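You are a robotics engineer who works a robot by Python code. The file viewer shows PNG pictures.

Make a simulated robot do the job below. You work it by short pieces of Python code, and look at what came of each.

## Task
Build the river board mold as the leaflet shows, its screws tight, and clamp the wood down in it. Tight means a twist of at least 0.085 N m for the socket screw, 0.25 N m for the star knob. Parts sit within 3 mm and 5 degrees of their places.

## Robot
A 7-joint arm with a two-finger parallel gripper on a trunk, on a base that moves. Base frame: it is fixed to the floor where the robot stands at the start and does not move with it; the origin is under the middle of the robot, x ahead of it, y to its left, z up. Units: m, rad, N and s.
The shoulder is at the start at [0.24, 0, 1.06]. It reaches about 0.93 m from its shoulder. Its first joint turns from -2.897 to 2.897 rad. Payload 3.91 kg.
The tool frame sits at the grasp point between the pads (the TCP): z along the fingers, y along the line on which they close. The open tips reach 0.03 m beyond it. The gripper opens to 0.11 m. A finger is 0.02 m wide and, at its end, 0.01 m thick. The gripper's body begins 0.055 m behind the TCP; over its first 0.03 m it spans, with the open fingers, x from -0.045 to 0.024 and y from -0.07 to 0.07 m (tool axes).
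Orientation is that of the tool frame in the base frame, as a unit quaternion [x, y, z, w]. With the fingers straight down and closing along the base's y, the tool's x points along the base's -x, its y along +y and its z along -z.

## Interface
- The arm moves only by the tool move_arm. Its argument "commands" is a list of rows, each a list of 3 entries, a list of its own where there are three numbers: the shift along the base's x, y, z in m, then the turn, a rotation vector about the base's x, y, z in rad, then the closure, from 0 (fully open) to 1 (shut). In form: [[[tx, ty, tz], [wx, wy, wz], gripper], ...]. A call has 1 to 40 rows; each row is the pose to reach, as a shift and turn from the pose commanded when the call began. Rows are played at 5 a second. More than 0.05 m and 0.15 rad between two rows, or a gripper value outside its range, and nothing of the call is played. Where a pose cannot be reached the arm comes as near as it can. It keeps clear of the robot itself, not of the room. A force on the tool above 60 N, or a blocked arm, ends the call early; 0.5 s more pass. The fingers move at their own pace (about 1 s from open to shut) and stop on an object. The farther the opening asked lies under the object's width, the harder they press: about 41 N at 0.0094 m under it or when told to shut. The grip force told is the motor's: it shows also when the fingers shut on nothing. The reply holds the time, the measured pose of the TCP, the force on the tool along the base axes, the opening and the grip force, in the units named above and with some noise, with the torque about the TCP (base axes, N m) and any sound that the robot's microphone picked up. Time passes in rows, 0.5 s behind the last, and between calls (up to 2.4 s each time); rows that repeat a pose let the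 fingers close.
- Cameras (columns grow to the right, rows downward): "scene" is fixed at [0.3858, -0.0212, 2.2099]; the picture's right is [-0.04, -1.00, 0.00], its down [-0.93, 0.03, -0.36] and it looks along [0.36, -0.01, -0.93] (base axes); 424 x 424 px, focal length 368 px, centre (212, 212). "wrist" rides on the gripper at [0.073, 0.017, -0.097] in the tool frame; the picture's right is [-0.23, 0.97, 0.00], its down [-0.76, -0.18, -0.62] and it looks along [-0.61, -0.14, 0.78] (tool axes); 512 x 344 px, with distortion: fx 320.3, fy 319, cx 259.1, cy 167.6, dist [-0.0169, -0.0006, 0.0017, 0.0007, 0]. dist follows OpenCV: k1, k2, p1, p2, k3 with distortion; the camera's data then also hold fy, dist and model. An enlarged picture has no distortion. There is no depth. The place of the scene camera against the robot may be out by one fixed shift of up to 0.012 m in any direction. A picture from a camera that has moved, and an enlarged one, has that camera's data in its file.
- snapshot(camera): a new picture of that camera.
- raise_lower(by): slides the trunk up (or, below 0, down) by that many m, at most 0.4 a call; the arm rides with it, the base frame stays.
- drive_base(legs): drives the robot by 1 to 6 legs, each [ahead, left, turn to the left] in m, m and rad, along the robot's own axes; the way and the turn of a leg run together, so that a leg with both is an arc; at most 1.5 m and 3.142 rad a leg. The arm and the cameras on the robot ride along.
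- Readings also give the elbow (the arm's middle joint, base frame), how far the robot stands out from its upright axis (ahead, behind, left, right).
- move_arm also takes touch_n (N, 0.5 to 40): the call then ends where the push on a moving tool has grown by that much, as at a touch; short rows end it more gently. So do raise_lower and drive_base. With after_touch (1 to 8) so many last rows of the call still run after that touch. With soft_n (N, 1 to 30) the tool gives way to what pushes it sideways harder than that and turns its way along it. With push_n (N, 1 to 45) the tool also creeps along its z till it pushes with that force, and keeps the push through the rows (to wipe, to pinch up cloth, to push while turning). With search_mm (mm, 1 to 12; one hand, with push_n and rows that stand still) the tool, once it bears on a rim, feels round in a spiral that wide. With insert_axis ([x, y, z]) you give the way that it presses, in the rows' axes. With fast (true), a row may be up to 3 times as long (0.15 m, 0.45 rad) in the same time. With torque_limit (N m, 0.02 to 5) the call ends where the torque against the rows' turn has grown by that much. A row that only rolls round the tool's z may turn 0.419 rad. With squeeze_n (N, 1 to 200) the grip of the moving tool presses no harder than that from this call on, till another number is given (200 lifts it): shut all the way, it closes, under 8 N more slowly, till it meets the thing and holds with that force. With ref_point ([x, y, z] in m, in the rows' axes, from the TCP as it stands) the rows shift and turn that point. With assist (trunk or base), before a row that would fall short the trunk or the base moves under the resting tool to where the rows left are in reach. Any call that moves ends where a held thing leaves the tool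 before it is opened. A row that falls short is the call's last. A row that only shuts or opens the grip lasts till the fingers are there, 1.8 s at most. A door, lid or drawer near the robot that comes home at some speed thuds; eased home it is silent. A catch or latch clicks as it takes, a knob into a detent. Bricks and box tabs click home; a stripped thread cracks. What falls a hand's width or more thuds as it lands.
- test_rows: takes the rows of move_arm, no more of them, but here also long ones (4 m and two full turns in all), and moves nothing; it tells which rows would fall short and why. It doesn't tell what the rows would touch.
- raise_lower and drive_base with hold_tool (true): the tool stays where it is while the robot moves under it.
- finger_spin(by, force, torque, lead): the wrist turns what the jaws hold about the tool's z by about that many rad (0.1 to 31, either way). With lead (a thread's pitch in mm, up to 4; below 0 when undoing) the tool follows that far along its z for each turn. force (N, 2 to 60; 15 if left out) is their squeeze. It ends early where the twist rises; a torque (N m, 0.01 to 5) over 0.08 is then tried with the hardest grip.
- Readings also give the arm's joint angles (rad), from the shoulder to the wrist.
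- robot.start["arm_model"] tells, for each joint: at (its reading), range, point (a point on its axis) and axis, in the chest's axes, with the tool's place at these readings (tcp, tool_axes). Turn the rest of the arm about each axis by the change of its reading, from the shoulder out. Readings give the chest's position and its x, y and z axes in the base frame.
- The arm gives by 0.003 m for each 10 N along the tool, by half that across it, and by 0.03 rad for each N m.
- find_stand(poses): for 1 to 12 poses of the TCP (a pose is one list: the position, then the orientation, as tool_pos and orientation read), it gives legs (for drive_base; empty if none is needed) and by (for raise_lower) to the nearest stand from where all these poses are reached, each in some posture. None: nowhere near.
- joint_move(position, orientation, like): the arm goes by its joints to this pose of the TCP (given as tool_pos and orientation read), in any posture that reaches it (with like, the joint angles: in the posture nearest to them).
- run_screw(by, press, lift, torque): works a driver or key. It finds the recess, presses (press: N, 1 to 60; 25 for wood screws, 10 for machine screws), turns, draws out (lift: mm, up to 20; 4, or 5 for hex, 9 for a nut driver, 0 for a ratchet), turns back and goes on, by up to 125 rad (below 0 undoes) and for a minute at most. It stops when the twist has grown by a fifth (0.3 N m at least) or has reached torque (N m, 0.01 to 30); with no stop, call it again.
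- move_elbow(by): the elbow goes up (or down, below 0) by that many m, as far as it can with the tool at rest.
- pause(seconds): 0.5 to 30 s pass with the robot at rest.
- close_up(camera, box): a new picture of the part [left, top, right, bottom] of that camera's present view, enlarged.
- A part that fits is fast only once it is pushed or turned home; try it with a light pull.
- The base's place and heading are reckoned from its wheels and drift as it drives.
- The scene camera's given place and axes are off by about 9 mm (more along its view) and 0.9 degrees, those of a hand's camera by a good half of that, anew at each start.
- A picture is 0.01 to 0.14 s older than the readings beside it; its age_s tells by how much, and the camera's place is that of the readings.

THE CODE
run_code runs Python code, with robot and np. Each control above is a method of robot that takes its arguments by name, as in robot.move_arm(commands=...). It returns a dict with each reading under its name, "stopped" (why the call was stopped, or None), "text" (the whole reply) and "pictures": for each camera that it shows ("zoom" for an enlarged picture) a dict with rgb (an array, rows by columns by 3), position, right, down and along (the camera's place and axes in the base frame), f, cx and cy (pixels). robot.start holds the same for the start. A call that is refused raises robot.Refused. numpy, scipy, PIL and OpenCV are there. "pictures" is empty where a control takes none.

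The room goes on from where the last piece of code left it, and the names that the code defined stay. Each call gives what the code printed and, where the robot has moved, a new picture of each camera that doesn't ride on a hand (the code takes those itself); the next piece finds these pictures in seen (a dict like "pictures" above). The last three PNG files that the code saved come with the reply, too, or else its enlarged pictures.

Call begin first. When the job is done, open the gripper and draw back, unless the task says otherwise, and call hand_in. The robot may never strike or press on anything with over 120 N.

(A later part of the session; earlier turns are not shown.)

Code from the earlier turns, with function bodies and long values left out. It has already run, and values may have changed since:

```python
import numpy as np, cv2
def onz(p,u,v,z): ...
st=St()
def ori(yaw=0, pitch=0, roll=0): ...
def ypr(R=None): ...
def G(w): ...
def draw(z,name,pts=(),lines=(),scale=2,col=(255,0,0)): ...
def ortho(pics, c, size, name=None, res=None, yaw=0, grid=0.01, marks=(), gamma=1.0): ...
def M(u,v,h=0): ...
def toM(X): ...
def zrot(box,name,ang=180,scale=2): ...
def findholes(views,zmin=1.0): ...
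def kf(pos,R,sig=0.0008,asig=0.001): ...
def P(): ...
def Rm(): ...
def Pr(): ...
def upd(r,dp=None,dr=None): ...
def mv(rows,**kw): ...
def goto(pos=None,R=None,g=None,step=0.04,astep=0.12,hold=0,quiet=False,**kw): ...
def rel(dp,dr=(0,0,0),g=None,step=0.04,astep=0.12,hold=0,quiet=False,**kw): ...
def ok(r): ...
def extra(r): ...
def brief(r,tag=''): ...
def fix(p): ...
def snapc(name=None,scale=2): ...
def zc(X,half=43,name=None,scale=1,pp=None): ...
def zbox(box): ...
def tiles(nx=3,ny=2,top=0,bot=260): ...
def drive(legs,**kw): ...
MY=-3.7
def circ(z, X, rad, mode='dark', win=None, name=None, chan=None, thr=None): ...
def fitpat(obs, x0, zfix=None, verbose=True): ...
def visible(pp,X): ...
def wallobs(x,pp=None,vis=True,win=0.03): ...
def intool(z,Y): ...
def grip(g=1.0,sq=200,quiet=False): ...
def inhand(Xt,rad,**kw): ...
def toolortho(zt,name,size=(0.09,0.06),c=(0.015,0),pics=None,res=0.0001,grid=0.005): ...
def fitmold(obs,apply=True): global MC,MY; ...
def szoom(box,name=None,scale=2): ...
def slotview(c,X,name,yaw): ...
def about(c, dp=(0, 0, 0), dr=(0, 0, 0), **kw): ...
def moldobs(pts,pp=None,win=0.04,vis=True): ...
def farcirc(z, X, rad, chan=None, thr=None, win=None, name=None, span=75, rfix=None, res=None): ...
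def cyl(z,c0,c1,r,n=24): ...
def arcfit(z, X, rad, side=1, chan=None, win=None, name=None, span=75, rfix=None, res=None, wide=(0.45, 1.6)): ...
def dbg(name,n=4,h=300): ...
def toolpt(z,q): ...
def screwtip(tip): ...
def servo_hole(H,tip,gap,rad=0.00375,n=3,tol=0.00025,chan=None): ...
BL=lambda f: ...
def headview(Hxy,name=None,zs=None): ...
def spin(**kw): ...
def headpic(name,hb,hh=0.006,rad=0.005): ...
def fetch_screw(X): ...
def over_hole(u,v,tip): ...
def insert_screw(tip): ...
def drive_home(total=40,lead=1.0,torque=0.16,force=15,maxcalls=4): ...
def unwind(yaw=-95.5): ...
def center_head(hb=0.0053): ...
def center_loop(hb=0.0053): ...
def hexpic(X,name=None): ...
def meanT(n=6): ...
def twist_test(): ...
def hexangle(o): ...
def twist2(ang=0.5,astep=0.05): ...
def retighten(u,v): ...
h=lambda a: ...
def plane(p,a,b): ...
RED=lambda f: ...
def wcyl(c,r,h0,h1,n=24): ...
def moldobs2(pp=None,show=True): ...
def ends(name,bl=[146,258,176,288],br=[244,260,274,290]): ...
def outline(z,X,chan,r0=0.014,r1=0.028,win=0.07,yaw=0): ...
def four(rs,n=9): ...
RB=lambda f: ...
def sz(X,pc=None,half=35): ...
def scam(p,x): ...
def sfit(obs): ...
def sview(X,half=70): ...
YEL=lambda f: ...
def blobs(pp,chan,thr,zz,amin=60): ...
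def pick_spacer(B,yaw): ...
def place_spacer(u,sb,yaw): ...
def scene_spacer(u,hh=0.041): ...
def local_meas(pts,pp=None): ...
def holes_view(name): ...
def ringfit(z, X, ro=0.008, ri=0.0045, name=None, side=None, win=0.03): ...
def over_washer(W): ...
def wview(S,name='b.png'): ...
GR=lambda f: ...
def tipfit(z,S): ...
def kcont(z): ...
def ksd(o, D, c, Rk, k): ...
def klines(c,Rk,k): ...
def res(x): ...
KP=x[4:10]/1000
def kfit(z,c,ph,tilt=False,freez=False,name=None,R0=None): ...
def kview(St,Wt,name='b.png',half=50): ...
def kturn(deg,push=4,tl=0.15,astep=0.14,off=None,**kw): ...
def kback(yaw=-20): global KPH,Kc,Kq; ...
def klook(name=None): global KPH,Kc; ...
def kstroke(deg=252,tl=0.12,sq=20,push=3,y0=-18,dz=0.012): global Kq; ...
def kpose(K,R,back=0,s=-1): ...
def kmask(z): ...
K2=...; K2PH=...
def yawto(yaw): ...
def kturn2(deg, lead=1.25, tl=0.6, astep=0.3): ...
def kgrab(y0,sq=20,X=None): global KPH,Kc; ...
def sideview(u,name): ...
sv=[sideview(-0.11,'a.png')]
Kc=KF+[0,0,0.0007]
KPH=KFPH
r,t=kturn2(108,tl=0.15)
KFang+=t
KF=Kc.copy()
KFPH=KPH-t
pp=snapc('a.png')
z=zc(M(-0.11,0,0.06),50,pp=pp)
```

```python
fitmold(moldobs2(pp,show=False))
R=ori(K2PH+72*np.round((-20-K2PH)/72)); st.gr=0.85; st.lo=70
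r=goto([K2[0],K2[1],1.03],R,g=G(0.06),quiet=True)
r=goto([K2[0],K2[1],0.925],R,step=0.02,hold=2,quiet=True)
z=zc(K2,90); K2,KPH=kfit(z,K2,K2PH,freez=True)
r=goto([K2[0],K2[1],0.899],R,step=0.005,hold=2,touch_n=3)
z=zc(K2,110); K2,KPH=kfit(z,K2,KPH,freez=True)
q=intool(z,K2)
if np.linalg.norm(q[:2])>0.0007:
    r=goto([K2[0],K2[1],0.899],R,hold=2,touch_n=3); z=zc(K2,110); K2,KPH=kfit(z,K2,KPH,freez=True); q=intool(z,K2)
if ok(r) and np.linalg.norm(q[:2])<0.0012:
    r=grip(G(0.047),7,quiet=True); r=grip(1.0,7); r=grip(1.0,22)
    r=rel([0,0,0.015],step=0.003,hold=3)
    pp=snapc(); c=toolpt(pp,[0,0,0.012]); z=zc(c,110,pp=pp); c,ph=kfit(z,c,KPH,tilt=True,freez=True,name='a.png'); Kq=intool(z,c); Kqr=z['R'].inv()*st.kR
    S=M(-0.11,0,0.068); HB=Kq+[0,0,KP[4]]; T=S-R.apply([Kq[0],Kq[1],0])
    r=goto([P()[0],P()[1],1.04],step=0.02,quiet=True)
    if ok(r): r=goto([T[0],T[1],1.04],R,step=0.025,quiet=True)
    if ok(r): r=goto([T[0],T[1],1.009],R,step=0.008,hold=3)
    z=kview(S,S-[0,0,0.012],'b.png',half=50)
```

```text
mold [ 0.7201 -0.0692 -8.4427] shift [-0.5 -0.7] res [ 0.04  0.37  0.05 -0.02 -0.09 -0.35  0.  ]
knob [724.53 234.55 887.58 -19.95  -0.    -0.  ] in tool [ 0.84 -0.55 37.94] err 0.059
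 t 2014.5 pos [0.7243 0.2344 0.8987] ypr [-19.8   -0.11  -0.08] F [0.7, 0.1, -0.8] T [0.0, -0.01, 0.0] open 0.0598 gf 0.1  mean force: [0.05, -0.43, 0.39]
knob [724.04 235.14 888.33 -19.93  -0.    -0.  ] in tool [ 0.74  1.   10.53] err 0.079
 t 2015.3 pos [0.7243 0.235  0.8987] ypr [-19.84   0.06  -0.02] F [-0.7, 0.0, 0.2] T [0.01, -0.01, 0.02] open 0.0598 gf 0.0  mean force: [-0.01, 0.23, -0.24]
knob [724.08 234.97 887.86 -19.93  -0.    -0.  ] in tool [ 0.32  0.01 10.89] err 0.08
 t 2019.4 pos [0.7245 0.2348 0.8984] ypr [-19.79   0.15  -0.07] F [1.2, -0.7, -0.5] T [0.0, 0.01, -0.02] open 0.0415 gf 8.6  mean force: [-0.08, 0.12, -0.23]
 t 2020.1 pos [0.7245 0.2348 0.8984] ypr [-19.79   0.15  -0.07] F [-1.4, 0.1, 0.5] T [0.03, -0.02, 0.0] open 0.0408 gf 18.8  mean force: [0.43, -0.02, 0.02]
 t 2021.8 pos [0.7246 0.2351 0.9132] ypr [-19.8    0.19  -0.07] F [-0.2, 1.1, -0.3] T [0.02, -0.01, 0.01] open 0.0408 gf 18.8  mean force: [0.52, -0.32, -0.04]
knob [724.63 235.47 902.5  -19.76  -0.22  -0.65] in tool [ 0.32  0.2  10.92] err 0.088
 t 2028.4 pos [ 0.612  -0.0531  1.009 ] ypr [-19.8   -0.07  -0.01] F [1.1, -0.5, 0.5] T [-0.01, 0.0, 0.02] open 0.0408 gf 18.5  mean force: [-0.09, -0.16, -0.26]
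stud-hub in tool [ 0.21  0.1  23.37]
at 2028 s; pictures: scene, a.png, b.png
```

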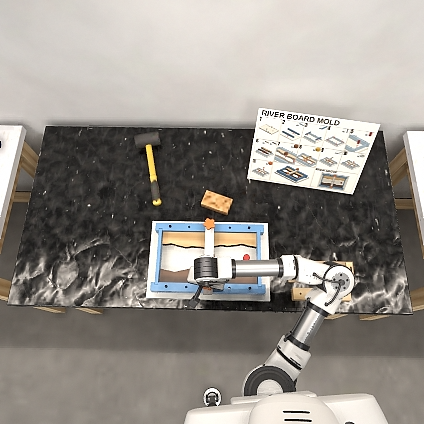

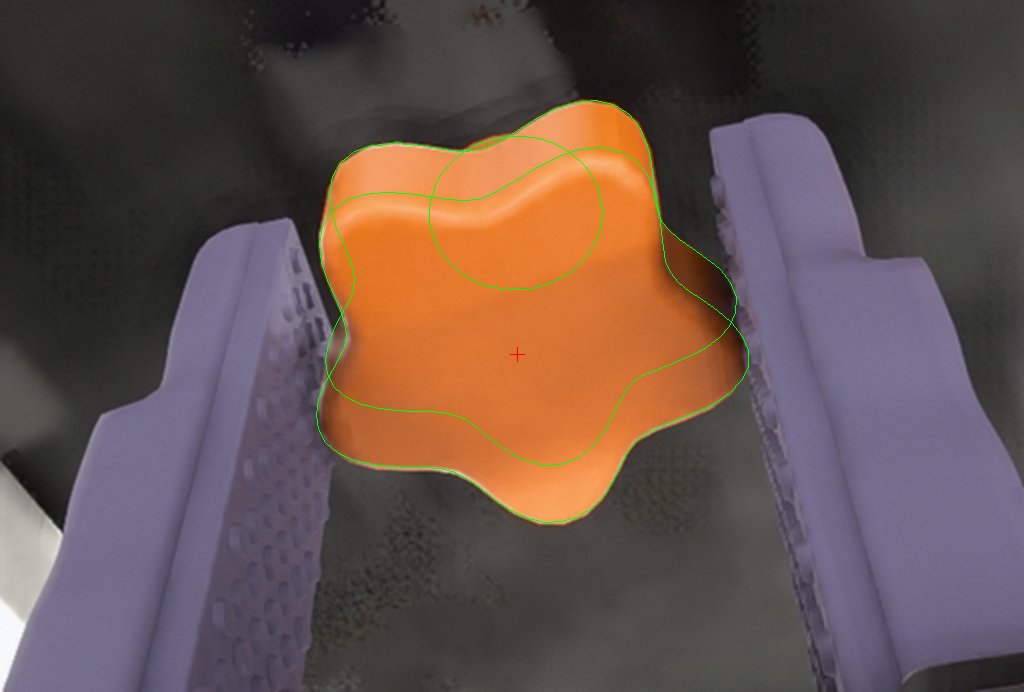

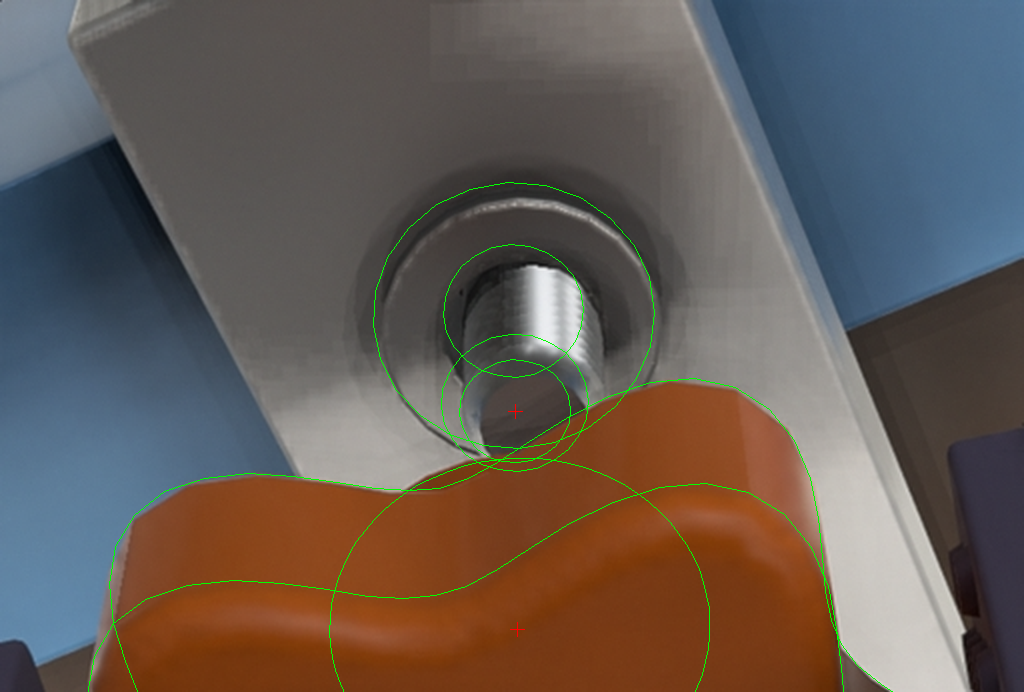

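```python
St=onz(z,534/2,423/2,S[2]); Wt=onz(z,521.5/2,331/2,S[2]-0.012); print(np.round((St-S)*1000,2),np.round((Wt-St)*1000,2))
d=St-toolpt(z,HB); r=rel([d[0],d[1],-0.012],step=0.003,hold=3,touch_n=2)
z=kview(St,Wt,'a.png')
d=St-toolpt(z,HB); r=rel([d[0],d[1],-0.009],step=0.002,hold=2,touch_n=2)
z=kview(St,Wt)
```

```text
[1.14 0.52 0.  ] [ -0.25  -0.52 -12.  ]
 t 2030.3 pos [ 0.6124 -0.0527  0.9966] ypr [-19.75  -0.14  -0.02] F [-0.7, -0.2, 0.2] T [0.01, 0.04, 0.01] open 0.0408 gf 18.5  mean force: [0.13, 0.1, -0.15]
stud-hub in tool [-0.63 -0.07 10.81]
 t 2032.4 pos [ 0.6126 -0.053   0.9875] ypr [-19.75  -0.15  -0.01] F [-1.2, -0.2, -0.5] T [-0.01, -0.02, 0.02] open 0.0408 gf 18.8  mean force: [-0.02, 0.01, -0.12]
stud-hub in tool [-0.3   0.47  1.94]
at 2032 s; pictures: scene, a.png, b.png
```

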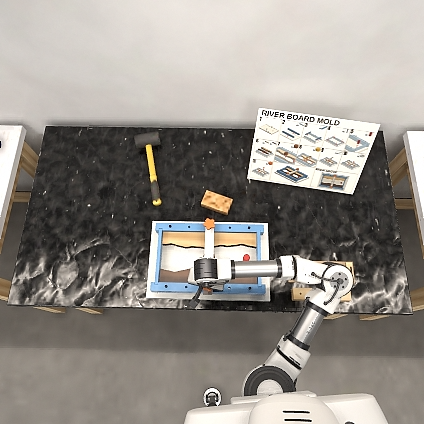

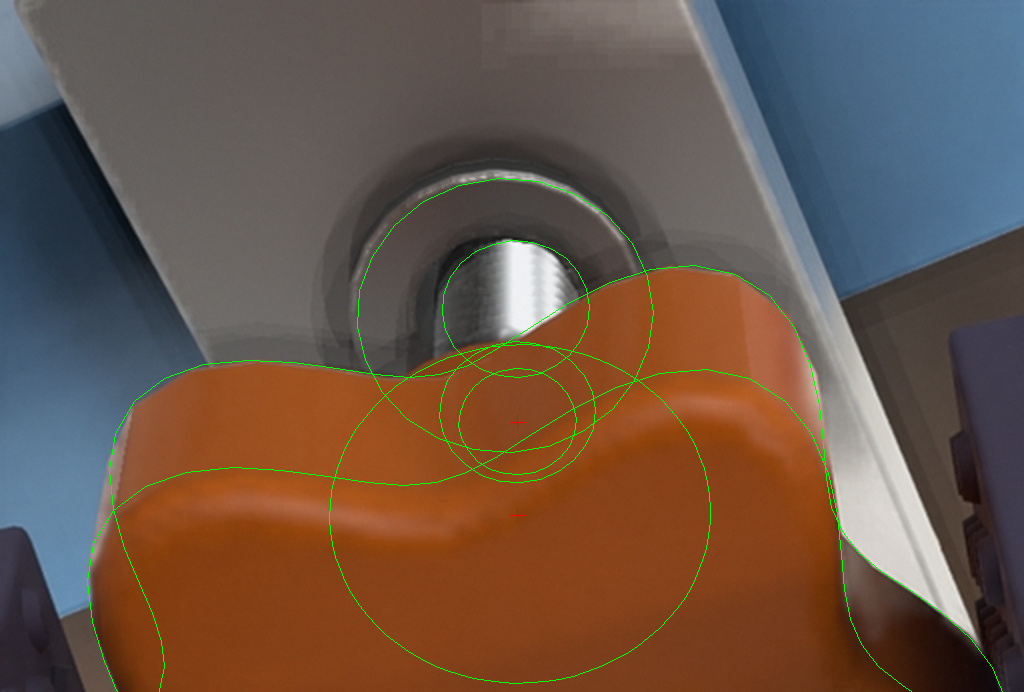

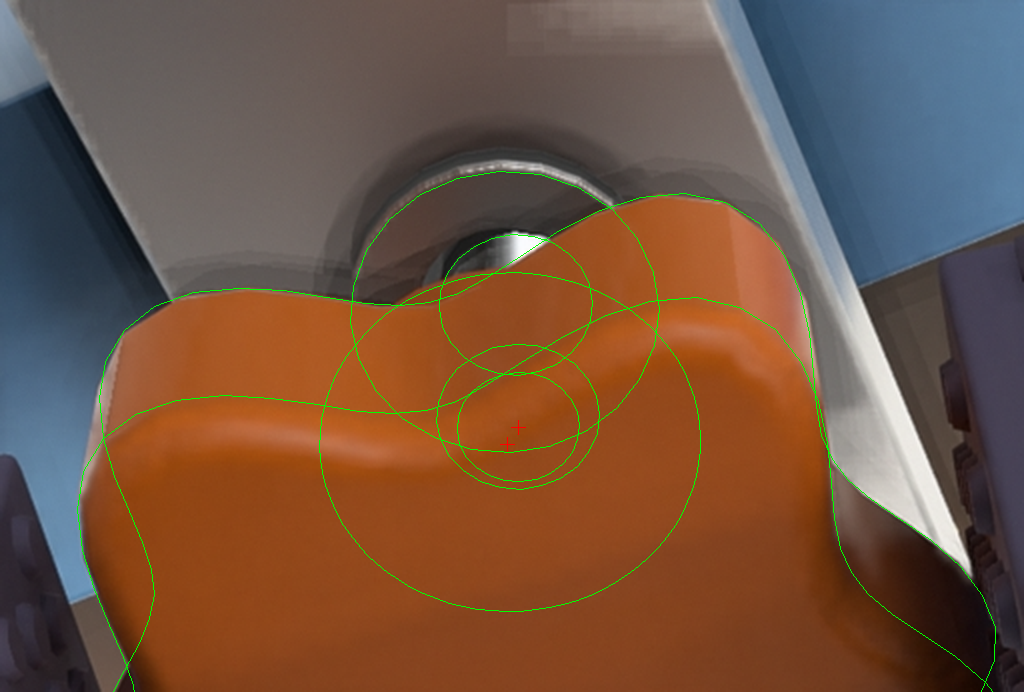

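```python
d=Rm().apply([0.0002,0.0004,0])
r=rel([d[0],d[1],-0.008],step=0.0007,hold=2,touch_n=2.5)
z=kview(St,Wt,'a.png')
r=mv([[[0,0,0],[0,0,0],1.0]]*8,push_n=4); brief(r)
z=kview(St,Wt); print(r['joint angles'])
```

```text
t 2034.3 pos [ 0.6132 -0.0535  0.9853] ypr [-19.7   -0.23  -0.04] F [-0.3, 1.0, 0.2] T [0.0, 0.04, 0.05] open 0.0408 gf 18.8 STOP stopped in row 7: the force on the tool changed by as much as was asked; the commanded pose now lies on the row's line, as far along as the tool got
stud-hub in tool [-0.09  0.8   0.41]
 t 2036.1 pos [ 0.6121 -0.0539  0.9804] ypr [-19.7   -0.36   0.05] F [-2.9, 0.9, 1.3] T [0.02, 0.13, -0.04] open 0.0408 gf 18.7  mean force: [-2.09, 0.45, 0.79]
stud-hub in tool [-0.46  0.73 -4.67]
[0.771, 1.761, -1.328, 2.272, -1.262, 1.628, -1.307]
at 2036 s; pictures: scene, a.png, b.png
```

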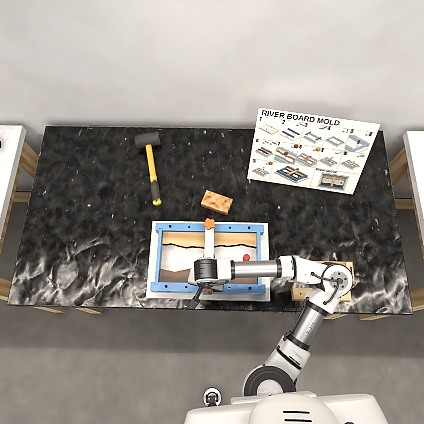

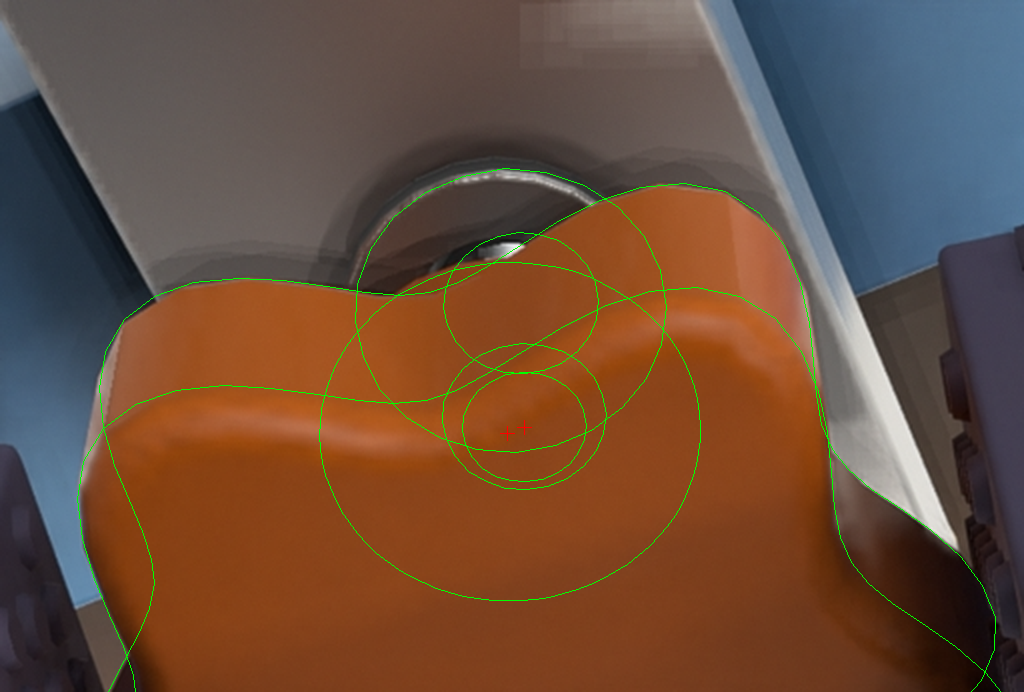

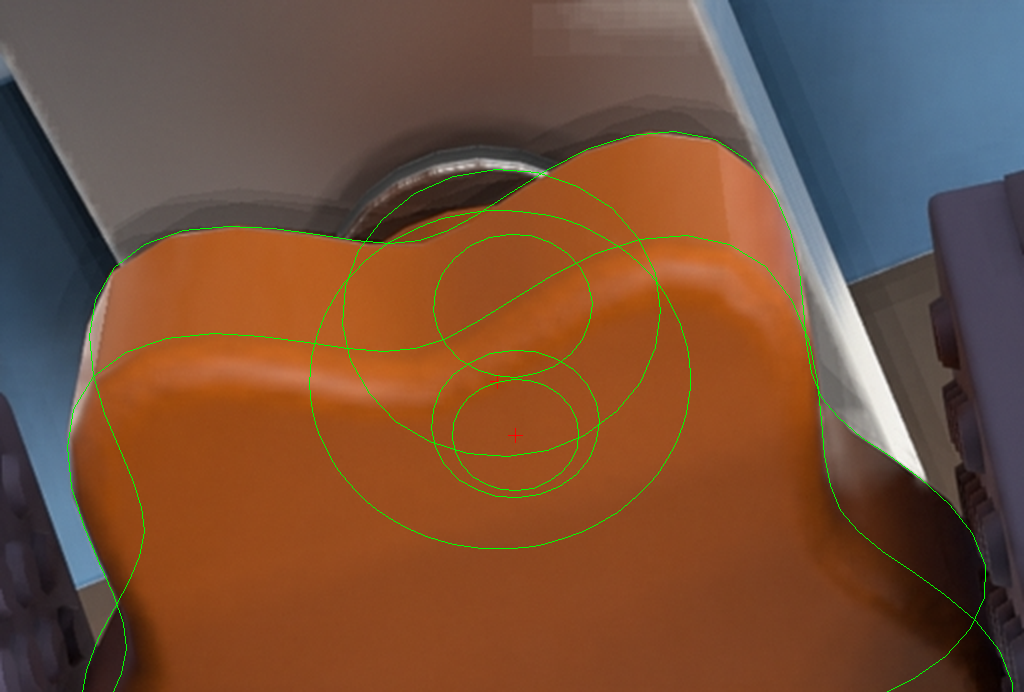

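```python
r=mv([[[0,0,0],[0,0,0],1.0]]*8,push_n=4); brief(r)
NANG=0
if P()[2]<0.9795:
    y0=ypr()[0]; r=kturn(216); NANG+=(y0-ypr()[0])%360
    st.gr=0.68; st.lo=60
    kback(-18); z=klook('a.png'); print('M',np.round(toM(Kc)*1000,1),'tool z',P()[2])
```

```text
t 2038.0 pos [ 0.6114 -0.0524  0.9785] ypr [-19.7   -0.32  -0.17] F [-3.0, 0.6, 3.4] T [-0.03, 0.07, 0.02] open 0.0408 gf 19.0  mean force: [-2.87, 0.47, 2.38]
 t 2043.9 pos [ 0.6111 -0.0524  0.9769] ypr [124.05   0.55   0.68] F [-4.5, -0.8, 6.5] T [0.15, -0.06, 0.03] open 0.0408 gf 19.0  
j7 2.295
knob [611.98 -53.3  965.61 -19.79  -0.    -0.  ] in tool [ 0.1  -1.22 10.47] err 0.195
M [-109.3   -0.2   85.1] tool z 0.9760956945126847
at 2049 s; pictures: scene, a.png
```

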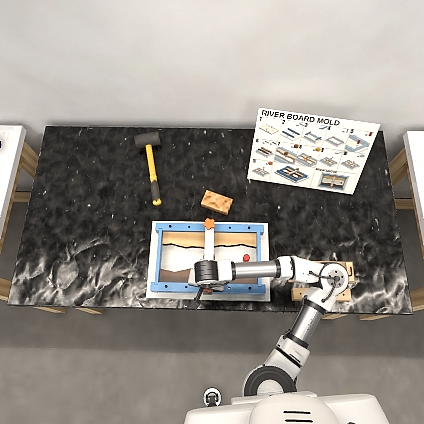

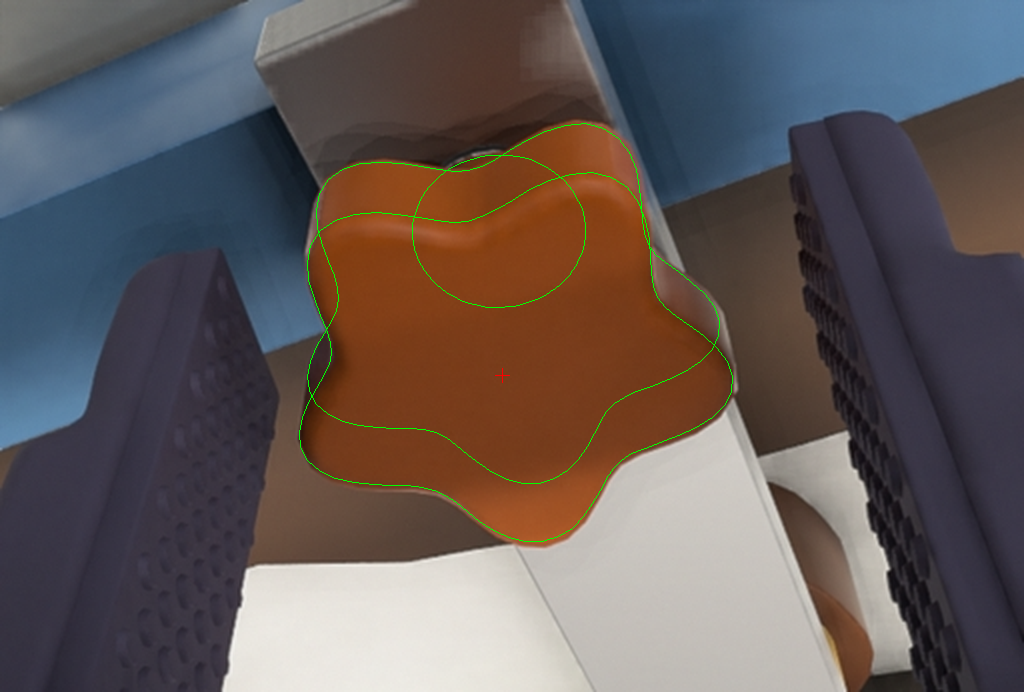

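```python
for i in range(7):
    r=kstroke(deg=216); NANG+=(st.y0-ypr()[0])%360
    stop=r['stopped']
    kback(-18); z=klook('a.png'); print('M',np.round(toM(Kc)*1000,1),'total',round(NANG))
    if stop or abs(toM(Kc)[0]+0.11)>0.002 or abs(toM(Kc)[1])>0.002: break
```

```text
t 2052.4 pos [ 0.6123 -0.0534  0.9786] ypr [-19.8   -0.05  -0.08] F [0.9, -0.2, 0.0] T [0.0, 0.0, -0.03] open 0.0407 gf 17.7  mean force: [0.41, 0.28, -0.11]
 t 2058.2 pos [ 0.6098 -0.0522  0.9772] ypr [124.05   0.46   0.11] F [-5.3, 3.6, 2.4] T [0.21, -0.07, 0.07] open 0.0408 gf 17.7  
j7 2.306
turned 216.15031604566485
knob [611.31 -52.66 965.23 -19.83  -0.    -0.  ] in tool [ 0.68  0.17 12.09] err 0.216
M [-110.1    0.3   84.7] total 432
 t 2067.0 pos [ 0.6116 -0.0533  0.9774] ypr [-19.82   0.06   0.09] F [0.4, 0.5, 0.1] T [-0.03, -0.01, 0.01] open 0.0409 gf 19.6  mean force: [0.2, 0.54, -0.02]
 t 2072.8 pos [ 0.6102 -0.0524  0.9755] ypr [124.46   0.36  -0.2 ] F [-3.5, 3.8, 3.0] T [0.01, 0.16, 0.04] open 0.0409 gf 19.6  
j7 2.307
turned 215.721091740501
knob [611.72 -52.55 963.42 -19.61  -0.    -0.  ] in tool [-0.33  0.18 11.59] err 0.225
M [-109.7    0.5   82.9] total 648
 t 2081.3 pos [ 0.6121 -0.0527  0.9759] ypr [-19.5   -0.1    0.14] F [-0.4, -0.3, 0.1] T [-0.01, -0.01, 0.02] open 0.0408 gf 17.6  mean force: [0.06, 0.04, -0.07]
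 t 2087.1 pos [ 0.6107 -0.0521  0.9749] ypr [124.56   0.41  -0.04] F [-3.8, 3.3, 4.8] T [-0.01, 0.14, 0.04] open 0.041 gf 17.8  
j7 2.299
turned 215.93555911673235
knob [612.06 -52.61 963.09 -19.62  -0.    -0.  ] in tool [-0.21  0.05 11.06] err 0.218
M [-109.3    0.5   82.6] total 864
 t 2096.2 pos [ 0.6124 -0.0527  0.9759] ypr [-19.57   0.01  -0.03] F [0.1, 0.4, 1.0] T [-0.01, 0.0, -0.02] open 0.0407 gf 19.8  mean force: [0.16, -0.09, 0.02]
 t 2102.1 pos [ 0.6101 -0.051   0.9745] ypr [124.72   0.2    0.11] F [-3.3, 3.2, 2.3] T [0.01, 0.04, 0.03] open 0.0407 gf 19.4  
j7 2.302
turned 215.71517925041798
knob [611.48 -53.59 962.04 -19.29  -0.    -0.  ] in tool [-0.44 -0.74 11.91] err 0.226
M [-109.8   -0.6   81.5] total 1080
 t 2111.3 pos [ 0.6115 -0.0532  0.9753] ypr [-19.21   0.05   0.17] F [0.1, -0.4, 0.3] T [0.14, -0.02, -0.01] open 0.0407 gf 17.3  mean force: [0.07, -0.08, -0.11]
 t 2117.1 pos [ 0.6107 -0.053   0.9734] ypr [124.97   0.15  -0.05] F [-3.3, 2.5, 2.5] T [-0.03, 0.21, 0.05] open 0.0407 gf 17.7  
j7 2.293
turned 215.81916966164448
knob [612.12 -52.94 961.33 -19.24  -0.    -0.  ] in tool [-0.06  0.31 11.64] err 0.208
M [-109.2    0.2   80.8] total 1296
 t 2125.7 pos [ 0.6124 -0.0528  0.9742] ypr [-19.27  -0.12   0.  ] F [-0.1, 0.1, -0.1] T [0.0, 0.0, -0.02] open 0.0407 gf 19.5  mean force: [0.21, 0.15, 0.05]
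 t 2131.1 pos [ 0.6108 -0.0537  0.974 ] ypr [-139.76    0.22   -0.08] F [-0.7, 0.6, -0.5] T [-0.01, -0.04, -0.05] open 0.0407 gf 19.7 STOP stopped in row 16: the torque grew by the amount asked; the commanded pose is now the measured one
j7 0.733
turned 120.49221868849745
knob [611.5  -53.39 961.94   4.9   -0.    -0.  ] in tool [-0.64  0.89 11.67] err 0.157
M [-109.8   -0.4   81.4] total 1416
at 2135 s; pictures: scene, a.png
```

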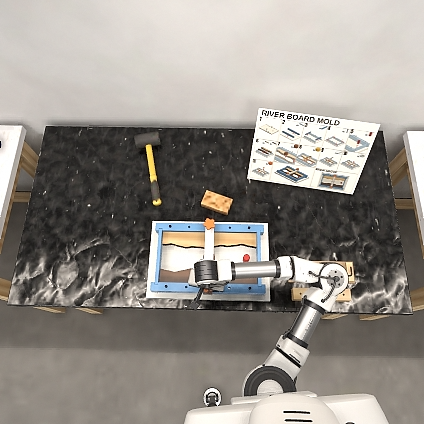

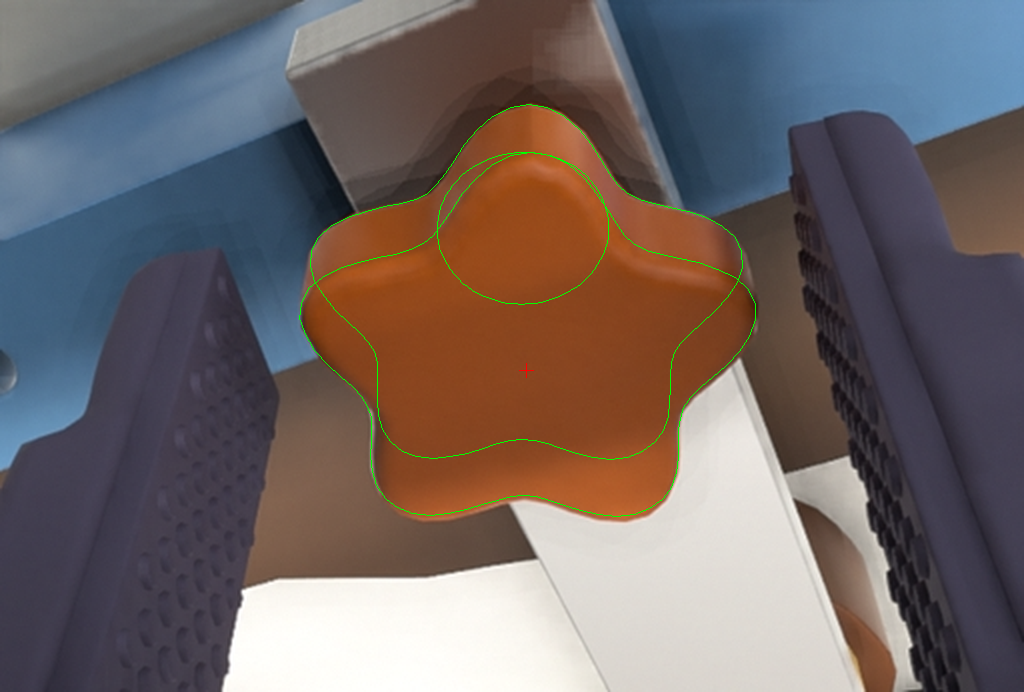

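```python
def tz(n=3):
    v=[]
    for i in range(n):
        r=mv([[[0,0,0],[0,0,0],st.g]]); v.append(r['torque'][2])
    return float(np.mean(v))
def ktighten(goal,step=1.0,maxdeg=90):
    t0=tz(); print('start',round(t0,3)); tot=0; log=[]
    while tot<maxdeg:
        w=Rm().apply([0,0,np.radians(step)]); dp=Rm().apply([0,0,0.00125*step/360])
        r=mv([[list(map(float,dp*k/2)),list(map(float,w*k/2)),st.g] for k in(1,2)]); tot+=step
        t=(r['torque'][2]+tz(1))/2; log.append((tot,round(t,2)))
        if not ok(r) or 'crack' in r['text']: brief(r); break
        if t>goal-0.02:
            t=tz(4); log.append(('avg',round(t,3)))
            if t>=goal: break
    print(log); brief(st.r); return tot
r=kgrab(-50,sq=40); ph0=KPH
tot=ktighten(0.22,step=1.0,maxdeg=30)
r=grip(G(0.058),20); z=klook('a.png'); print('knob turned',(ph0-KPH+36)%72-36)
KN=Kc.copy(); KNPH=KPH
```

```text
knob [610.72 -53.5  961.3  -67.31  -0.    -0.  ] in tool [ 0.17 -1.05 13.11] err 0.155
 t 2140.9 pos [ 0.6113 -0.0534  0.974 ] ypr [-67.38   0.06   0.04] F [-0.3, 0.1, 0.2] T [-0.01, 0.0, -0.02] open 0.0406 gf 41.5  mean force: [-0.09, -0.29, 0.03]
start -0.01
[(1.0, 0.04), (2.0, 0.11), (3.0, 0.12), (4.0, 0.09), (5.0, 0.1), (6.0, 0.08), (7.0, 0.12), (8.0, 0.1), (9.0, 0.1), (10.0, 0.1), (11.0, 0.12), (12.0, 0.09), (13.0, 0.11), (14.0, 0.1), (15.0, 0.14), (16.0, 0.11), (17.0, 0.12), (18.0, 0.11), (19.0, 0.12), (20.0, 0.15), (21.0, 0.1), (22.0, 0.12), (23.0, 0.12), (24.0, 0.14), (25.0, 0.09), (26.0, 0.15), (27.0, 0.15), (28.0, 0.12), (29.0, 0.16), (30.0, 0.13)]
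 t 2168.4 pos [ 0.6117 -0.0535  0.9737] ypr [-97.06   0.08  -0.05] F [-1.1, -0.6, 0.2] T [0.02, -0.02, 0.07] open 0.0406 gf 41.0  mean force: [-0.94, -0.16, -0.11]
 t 2170.0 pos [ 0.6121 -0.0537  0.9747] ypr [-97.15   0.08   0.02] F [-0.1, -0.9, -0.1] T [-0.01, 0.01, 0.02] open 0.0576 gf 0.0  mean force: [-0.2, -0.16, -0.76]
knob [611.43 -54.05 961.1  -97.13   0.    -0.  ] in tool [-0.6  -0.07 14.59] err 0.104
knob turned 29.821570281864908
at 2171 s; pictures: scene, a.png
```

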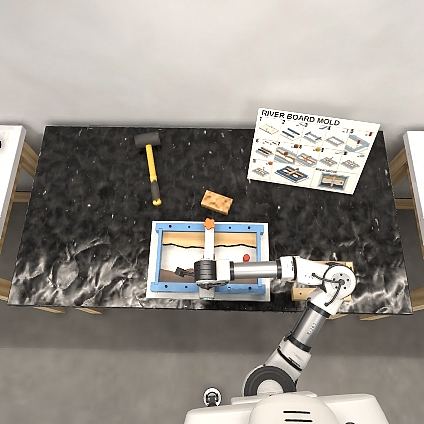

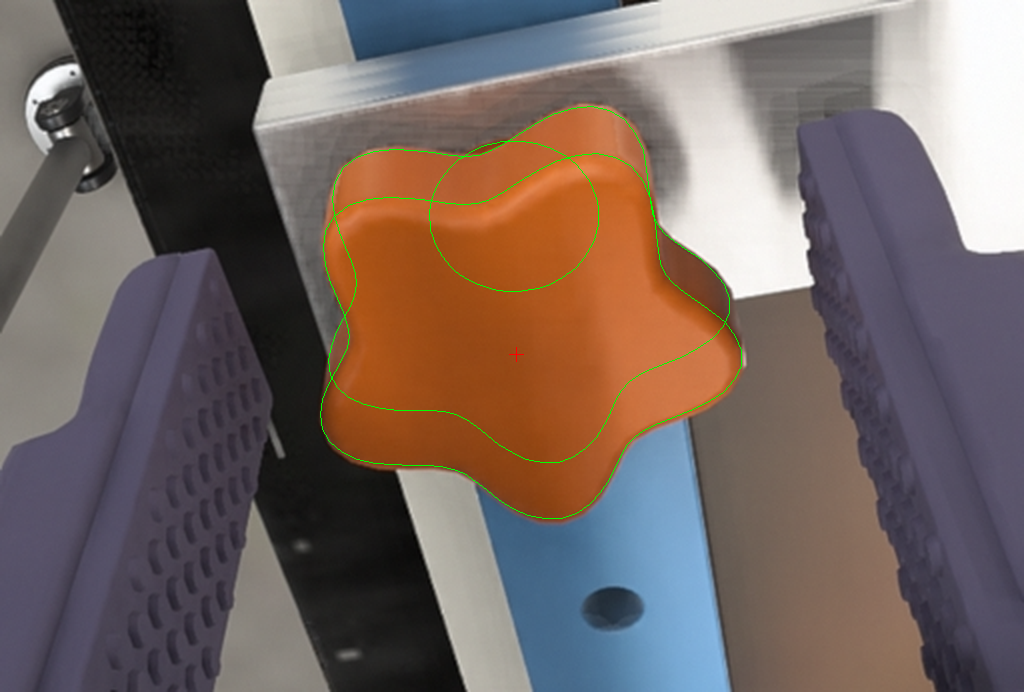

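```python
KN_=dict(c=KN,ph=KNPH,ang=1446.0); KF_=dict(c=KF,ph=KFPH,ang=1406.0)
def kstage(K,goal,maxdeg,step=3.0,y0=-45):
    global Kc,KPH
    r=goto([P()[0],P()[1],1.03],step=0.02,quiet=True)
    Kc=np.r_[K['c'][:2],0.9615]; KPH=K['ph']
    r=goto([Kc[0],Kc[1],1.03],quiet=True); r=goto([Kc[0],Kc[1],1.0],step=0.02,quiet=True)
    r=kgrab(y0,sq=40); ph0=KPH; y1=ypr()[0]
    tot=ktighten(goal,step=step,maxdeg=maxdeg); y2=ypr()[0]
    r=grip(G(0.058),20,quiet=True); z=klook('a.png'); d=(y1-y2)%360; d+=(ph0-KPH-d+36)%72-36
    K.update(c=Kc.copy(),ph=KPH,ang=K['ang']+d); print('knob turned',round(d,1),'total',round(K['ang']))
kstage(KF_,0.22,60)
```

```text
knob [829.73 -85.77 961.26 -56.41  -0.    -0.  ] in tool [-0.76  0.73 13.66] err 0.149
 t 2181.5 pos [ 0.8296 -0.0854  0.9749] ypr [-56.48   0.02   0.01] F [-0.2, 0.2, 0.2] T [-0.02, 0.02, -0.02] open 0.0407 gf 41.0  mean force: [-0.34, 0.02, -0.05]
start 0.0
[(3.0, 0.07), (6.0, 0.08), (9.0, 0.1), (12.0, 0.07), (15.0, 0.12), (18.0, 0.16), (21.0, 0.15), (24.0, 0.15), (27.0, 0.15), (30.0, 0.13), (33.0, 0.14), (36.0, 0.12), (39.0, 0.12), (42.0, 0.16), (45.0, 0.14), (48.0, 0.15), (51.0, 0.15), (54.0, 0.18), (57.0, 0.16), (60.0, 0.14)]
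 t 2201.3 pos [ 0.8294 -0.0851  0.9747] ypr [-115.88    0.04    0.05] F [-3.3, -1.0, 0.0] T [-0.02, -0.02, 0.1] open 0.0407 gf 41.2  mean force: [-4.2, -0.21, -0.22]
knob [ 828.62  -85.88  961.13 -116.15   -0.      0.  ] in tool [-1.27 -1.04 13.74] err 0.157
knob turned 59.7 total 1466
at 2203 s; pictures: scene, a.png
```

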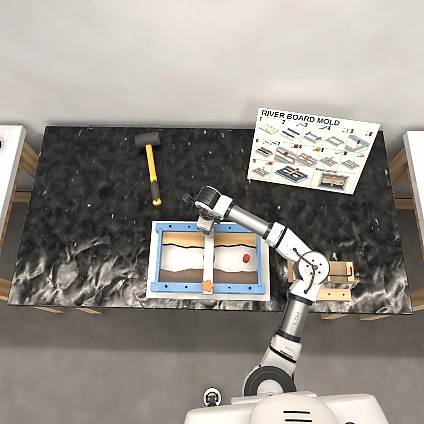

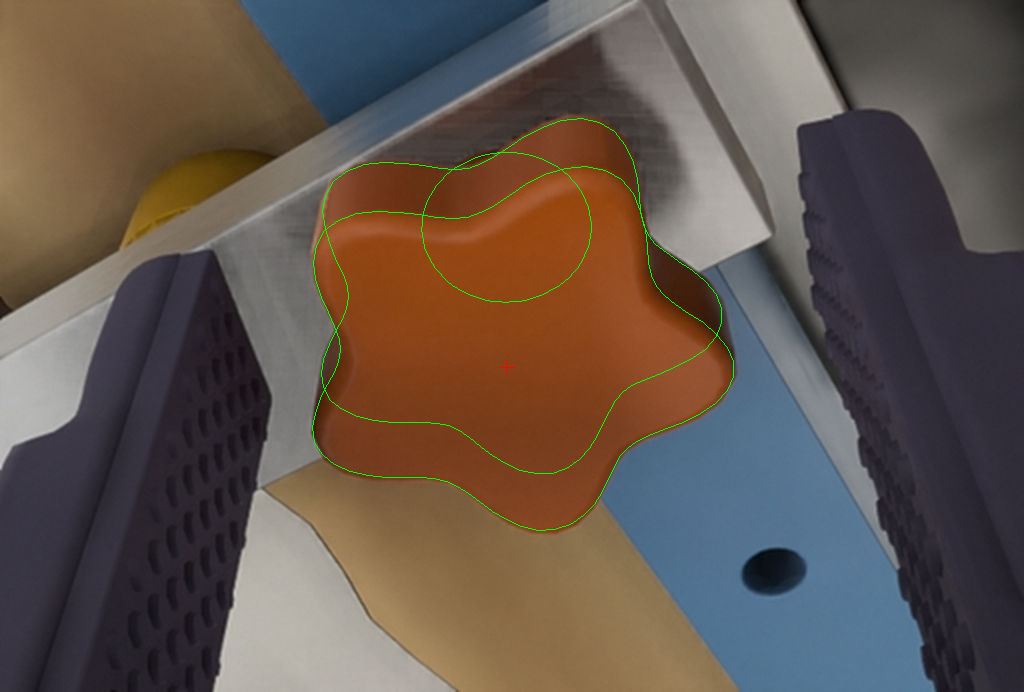

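```python
kstage(KN_,0.3,80,step=4)
kstage(KF_,0.3,72,step=4)
```

```text
knob [610.51 -51.91 961.47 -97.26  -0.    -0.  ] in tool [ 2.51  0.69 13.91] err 0.154
 t 2214.1 pos [ 0.6113 -0.0531  0.9751] ypr [-61.35  -0.21   0.05] F [-0.6, 0.2, 0.5] T [0.02, 0.03, 0.04] open 0.0407 gf 40.6  mean force: [-0.58, -0.26, 0.13]
start -0.003
[(4, 0.1), (8, 0.15), (12, 0.17), (16, 0.17), (20, 0.2), (24, 0.2), (28, 0.19), (32, 0.17), (36, 0.24), (40, 0.21), (44, 0.19), (48, 0.27), (52, 0.25), (56, 0.27), (60, 0.28), (64, 0.28), (68, 0.27), (72, 0.25), (76, 0.3), ('avg', 0.135), (80, 0.32), ('avg', 0.142)]
 t 2237.0 pos [ 0.6107 -0.052   0.9752] ypr [-140.38   -0.04    0.24] F [-0.5, -2.9, -4.1] T [-0.18, 0.0, 0.12] open 0.0407 gf 41.3  mean force: [-1.45, -3.29, -2.88]
knob [ 611.01  -53.28  961.58 -103.49   -0.      0.  ] in tool [-0.04  0.2  12.25] err 0.07
knob turned 78.2 total 1524
knob [828.9  -84.65 961.91 -44.04  -0.    -0.  ] in tool [ 1.46  1.23 13.28] err 0.181
 t 2250.7 pos [ 0.8289 -0.0842  0.9745] ypr [-44.25  -0.17  -0.28] F [-0.1, -0.9, -0.2] T [-0.02, -0.02, 0.01] open 0.0405 gf 40.4  mean force: [-0.09, 0.22, 0.26]
start 0.03
[(4, 0.22), (8, 0.17), (12, 0.22), (16, 0.24), (20, 0.23), (24, 0.24), (28, 0.27), (32, 0.27), (36, 0.29), ('avg', 0.135), (40, 0.32), ('avg', 0.125), (44, 0.3), ('avg', 0.147), (48, 0.28), (52, 0.33), ('avg', 0.147), (56, 0.34), ('avg', 0.173), (60, 0.33), ('avg', 0.152), (64, 0.33), ('avg', 0.15), (68, 0.35), ('avg', 0.14), (72, 0.58), ('avg', 0.57)]
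 t 2279.8 pos [ 0.8284 -0.0853  0.9746] ypr [-115.05    0.25   -0.28] F [1.5, 1.1, 0.0] T [0.08, 0.05, 0.53] open 0.0406 gf 41.4  mean force: [1.99, 0.37, -0.23]
knob [ 828.26  -86.02  961.41 -112.83   -0.      0.  ] in tool [-1.43  0.82 13.74] err 0.144
knob turned 68.8 total 1535
at 2282 s; pictures: scene, a.png
```

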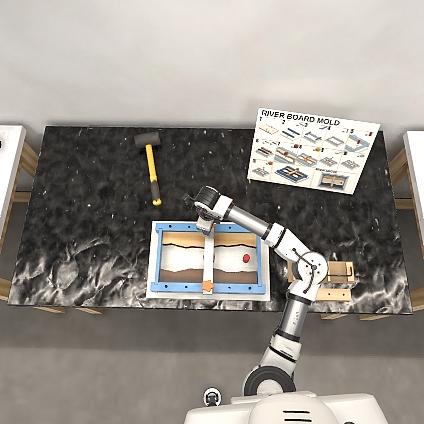

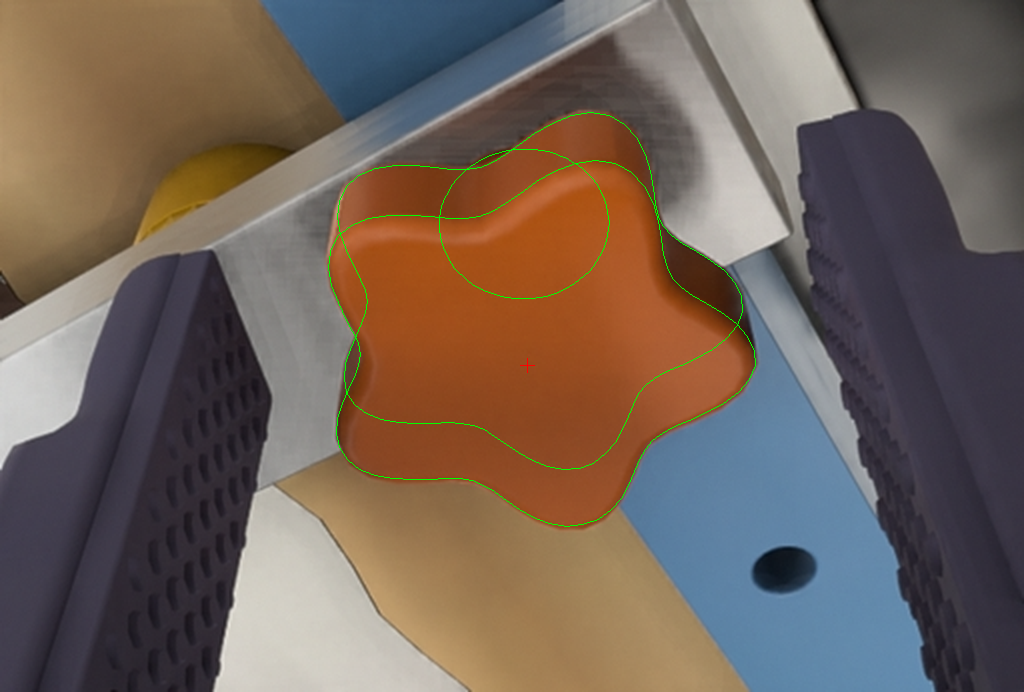

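```python
def ktighten(goal,step=1.0,maxdeg=90):
    t0=tz(); print('start',round(t0,3)); tot=0; log=[]
    while tot<maxdeg:
        w=Rm().apply([0,0,np.radians(step)]); dp=Rm().apply([0,0,0.00125*step/360])
        r=mv([[list(map(float,dp*k/2)),list(map(float,w*k/2)),st.g] for k in(1,2)]); tot+=step
        t=r['torque'][2]
        if not ok(r) or 'crack' in r['text']: brief(r); break
        if t>goal-0.06:
            tz(2); ts=tz(3); log.append((tot,t,round(ts,2)))
            if ts>=goal: break
        else: log.append((tot,t))
    print(log); brief(st.r); return tot
kstage(KN_,0.42,60,step=2)
```

```text
knob [611.55 -52.48 961.07 -31.58  -0.    -0.  ] in tool [ 0.2   1.18 14.74] err 0.2
 t 2292.4 pos [ 0.6116 -0.0529  0.9755] ypr [-31.58  -0.18   0.07] F [-3.3, 0.2, -0.9] T [-0.02, 0.01, 0.0] open 0.0408 gf 41.3  mean force: [-1.9, -0.03, 0.07]
start -0.03
[(2, 0.44, 0.13), (4, 0.42, 0.14), (6, 0.39, 0.16), (8, 0.44, 0.14), (10, 0.48, 0.15), (12, 0.48, 0.16), (14, 0.42, 0.16), (16, 0.48, 0.15), (18, 0.47, 0.16), (20, 0.47, 0.16), (22, 0.48, 0.15), (24, 0.51, 0.16), (26, 0.5, 0.16), (28, 0.45, 0.17), (30, 0.47, 0.17), (32, 0.49, 0.16), (34, 0.51, 0.14), (36, 0.48, 0.17), (38, 0.5, 0.18), (40, 0.55, 0.19), (42, 0.61, 0.6)]
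 t 2337.4 pos [ 0.6117 -0.0528  0.9749] ypr [-72.4   -0.15   0.01] F [0.3, 0.0, -0.3] T [0.01, -0.11, 0.6] open 0.0406 gf 41.2  mean force: [-0.01, 0.02, -0.13]
knob [611.49 -54.11 961.04 -69.34  -0.    -0.  ] in tool [-0.84 -0.28 14.24] err 0.149
knob turned 37.8 total 1562
at 2339 s; pictures: scene, a.png
```

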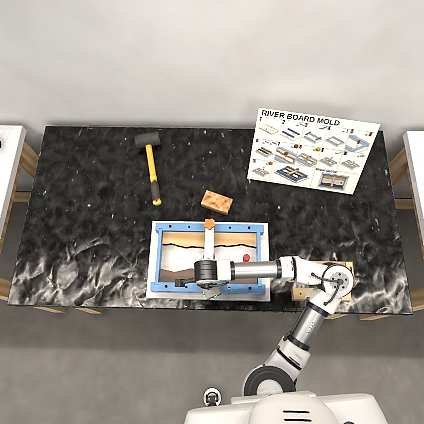

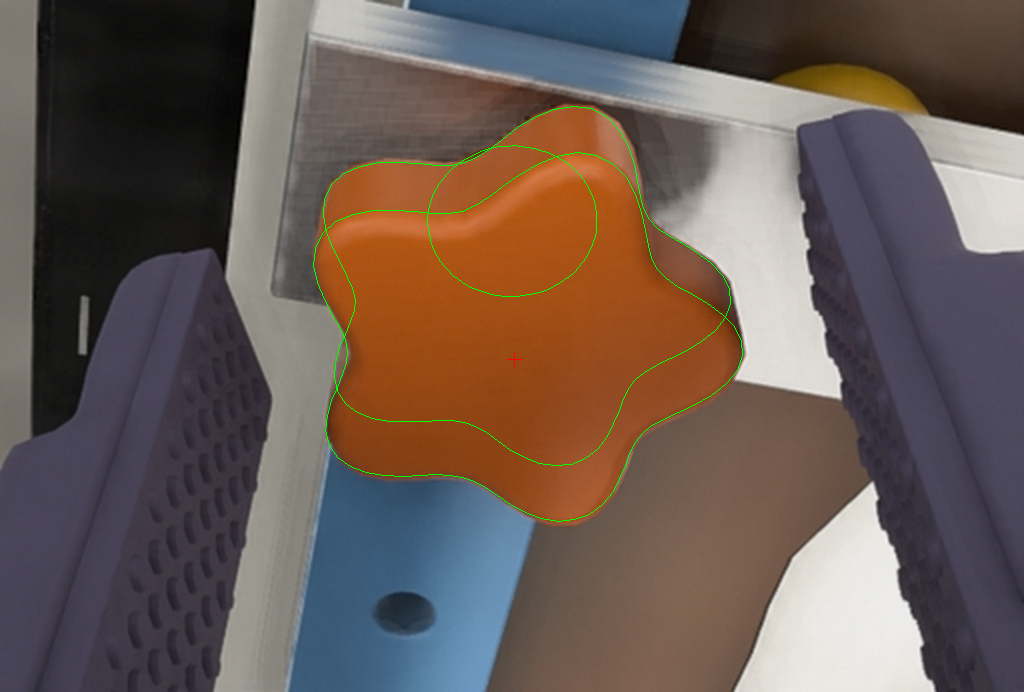

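```python
kstage(KF_,0.33,6,step=0.6)
r=goto([P()[0],P()[1],1.05],step=0.02,g=G(0.1),quiet=True); yawto(-90+MY)
Rs=ori(-90+MY,35)
r=goto(M(0,0.12,0.17),Rs,quiet=True); r=goto(M(0,0.12,0.12),Rs,step=0.015,hold=3,quiet=True)
pp=snapc('a.png'); z=zc(M(0,0,0.04),200,pp=pp); sideA=z
L=[]
for u in(-0.07,0,0.07): L+=wcyl(M(u,0,0),0.012,0.025,0.041)
L+=[[M(-0.13,0.015,hh),M(0.13,0.015,hh)] for hh in(0.041,0.053)]
draw(z,'b.png',[],L)
```

```text
knob [828.76 -85.07 962.55 -40.82  -0.    -0.  ] in tool [ 0.48  1.51 12.97] err 0.153
 t 2349.1 pos [ 0.8284 -0.0852  0.9756] ypr [-40.92  -0.16   0.  ] F [0.6, -0.3, 3.1] T [-0.01, -0.01, -0.01] open 0.0406 gf 41.2  mean force: [0.26, 0.07, 1.21]
start -0.003
[(0.6, 0.21), (1.2, 0.49, 0.49)]
 t 2352.5 pos [ 0.8283 -0.0851  0.9756] ypr [-41.07  -0.19   0.17] F [1.1, 0.1, 2.3] T [-0.05, -0.03, 0.48] open 0.0406 gf 40.7  mean force: [0.82, -0.13, 2.31]
knob [829.04 -85.19 962.59 -40.95  -0.    -0.  ] in tool [-0.34  0.2  11.95] err 0.182
knob turned 0.1 total 1535
at 2360 s; pictures: scene, a.png, b.png
```

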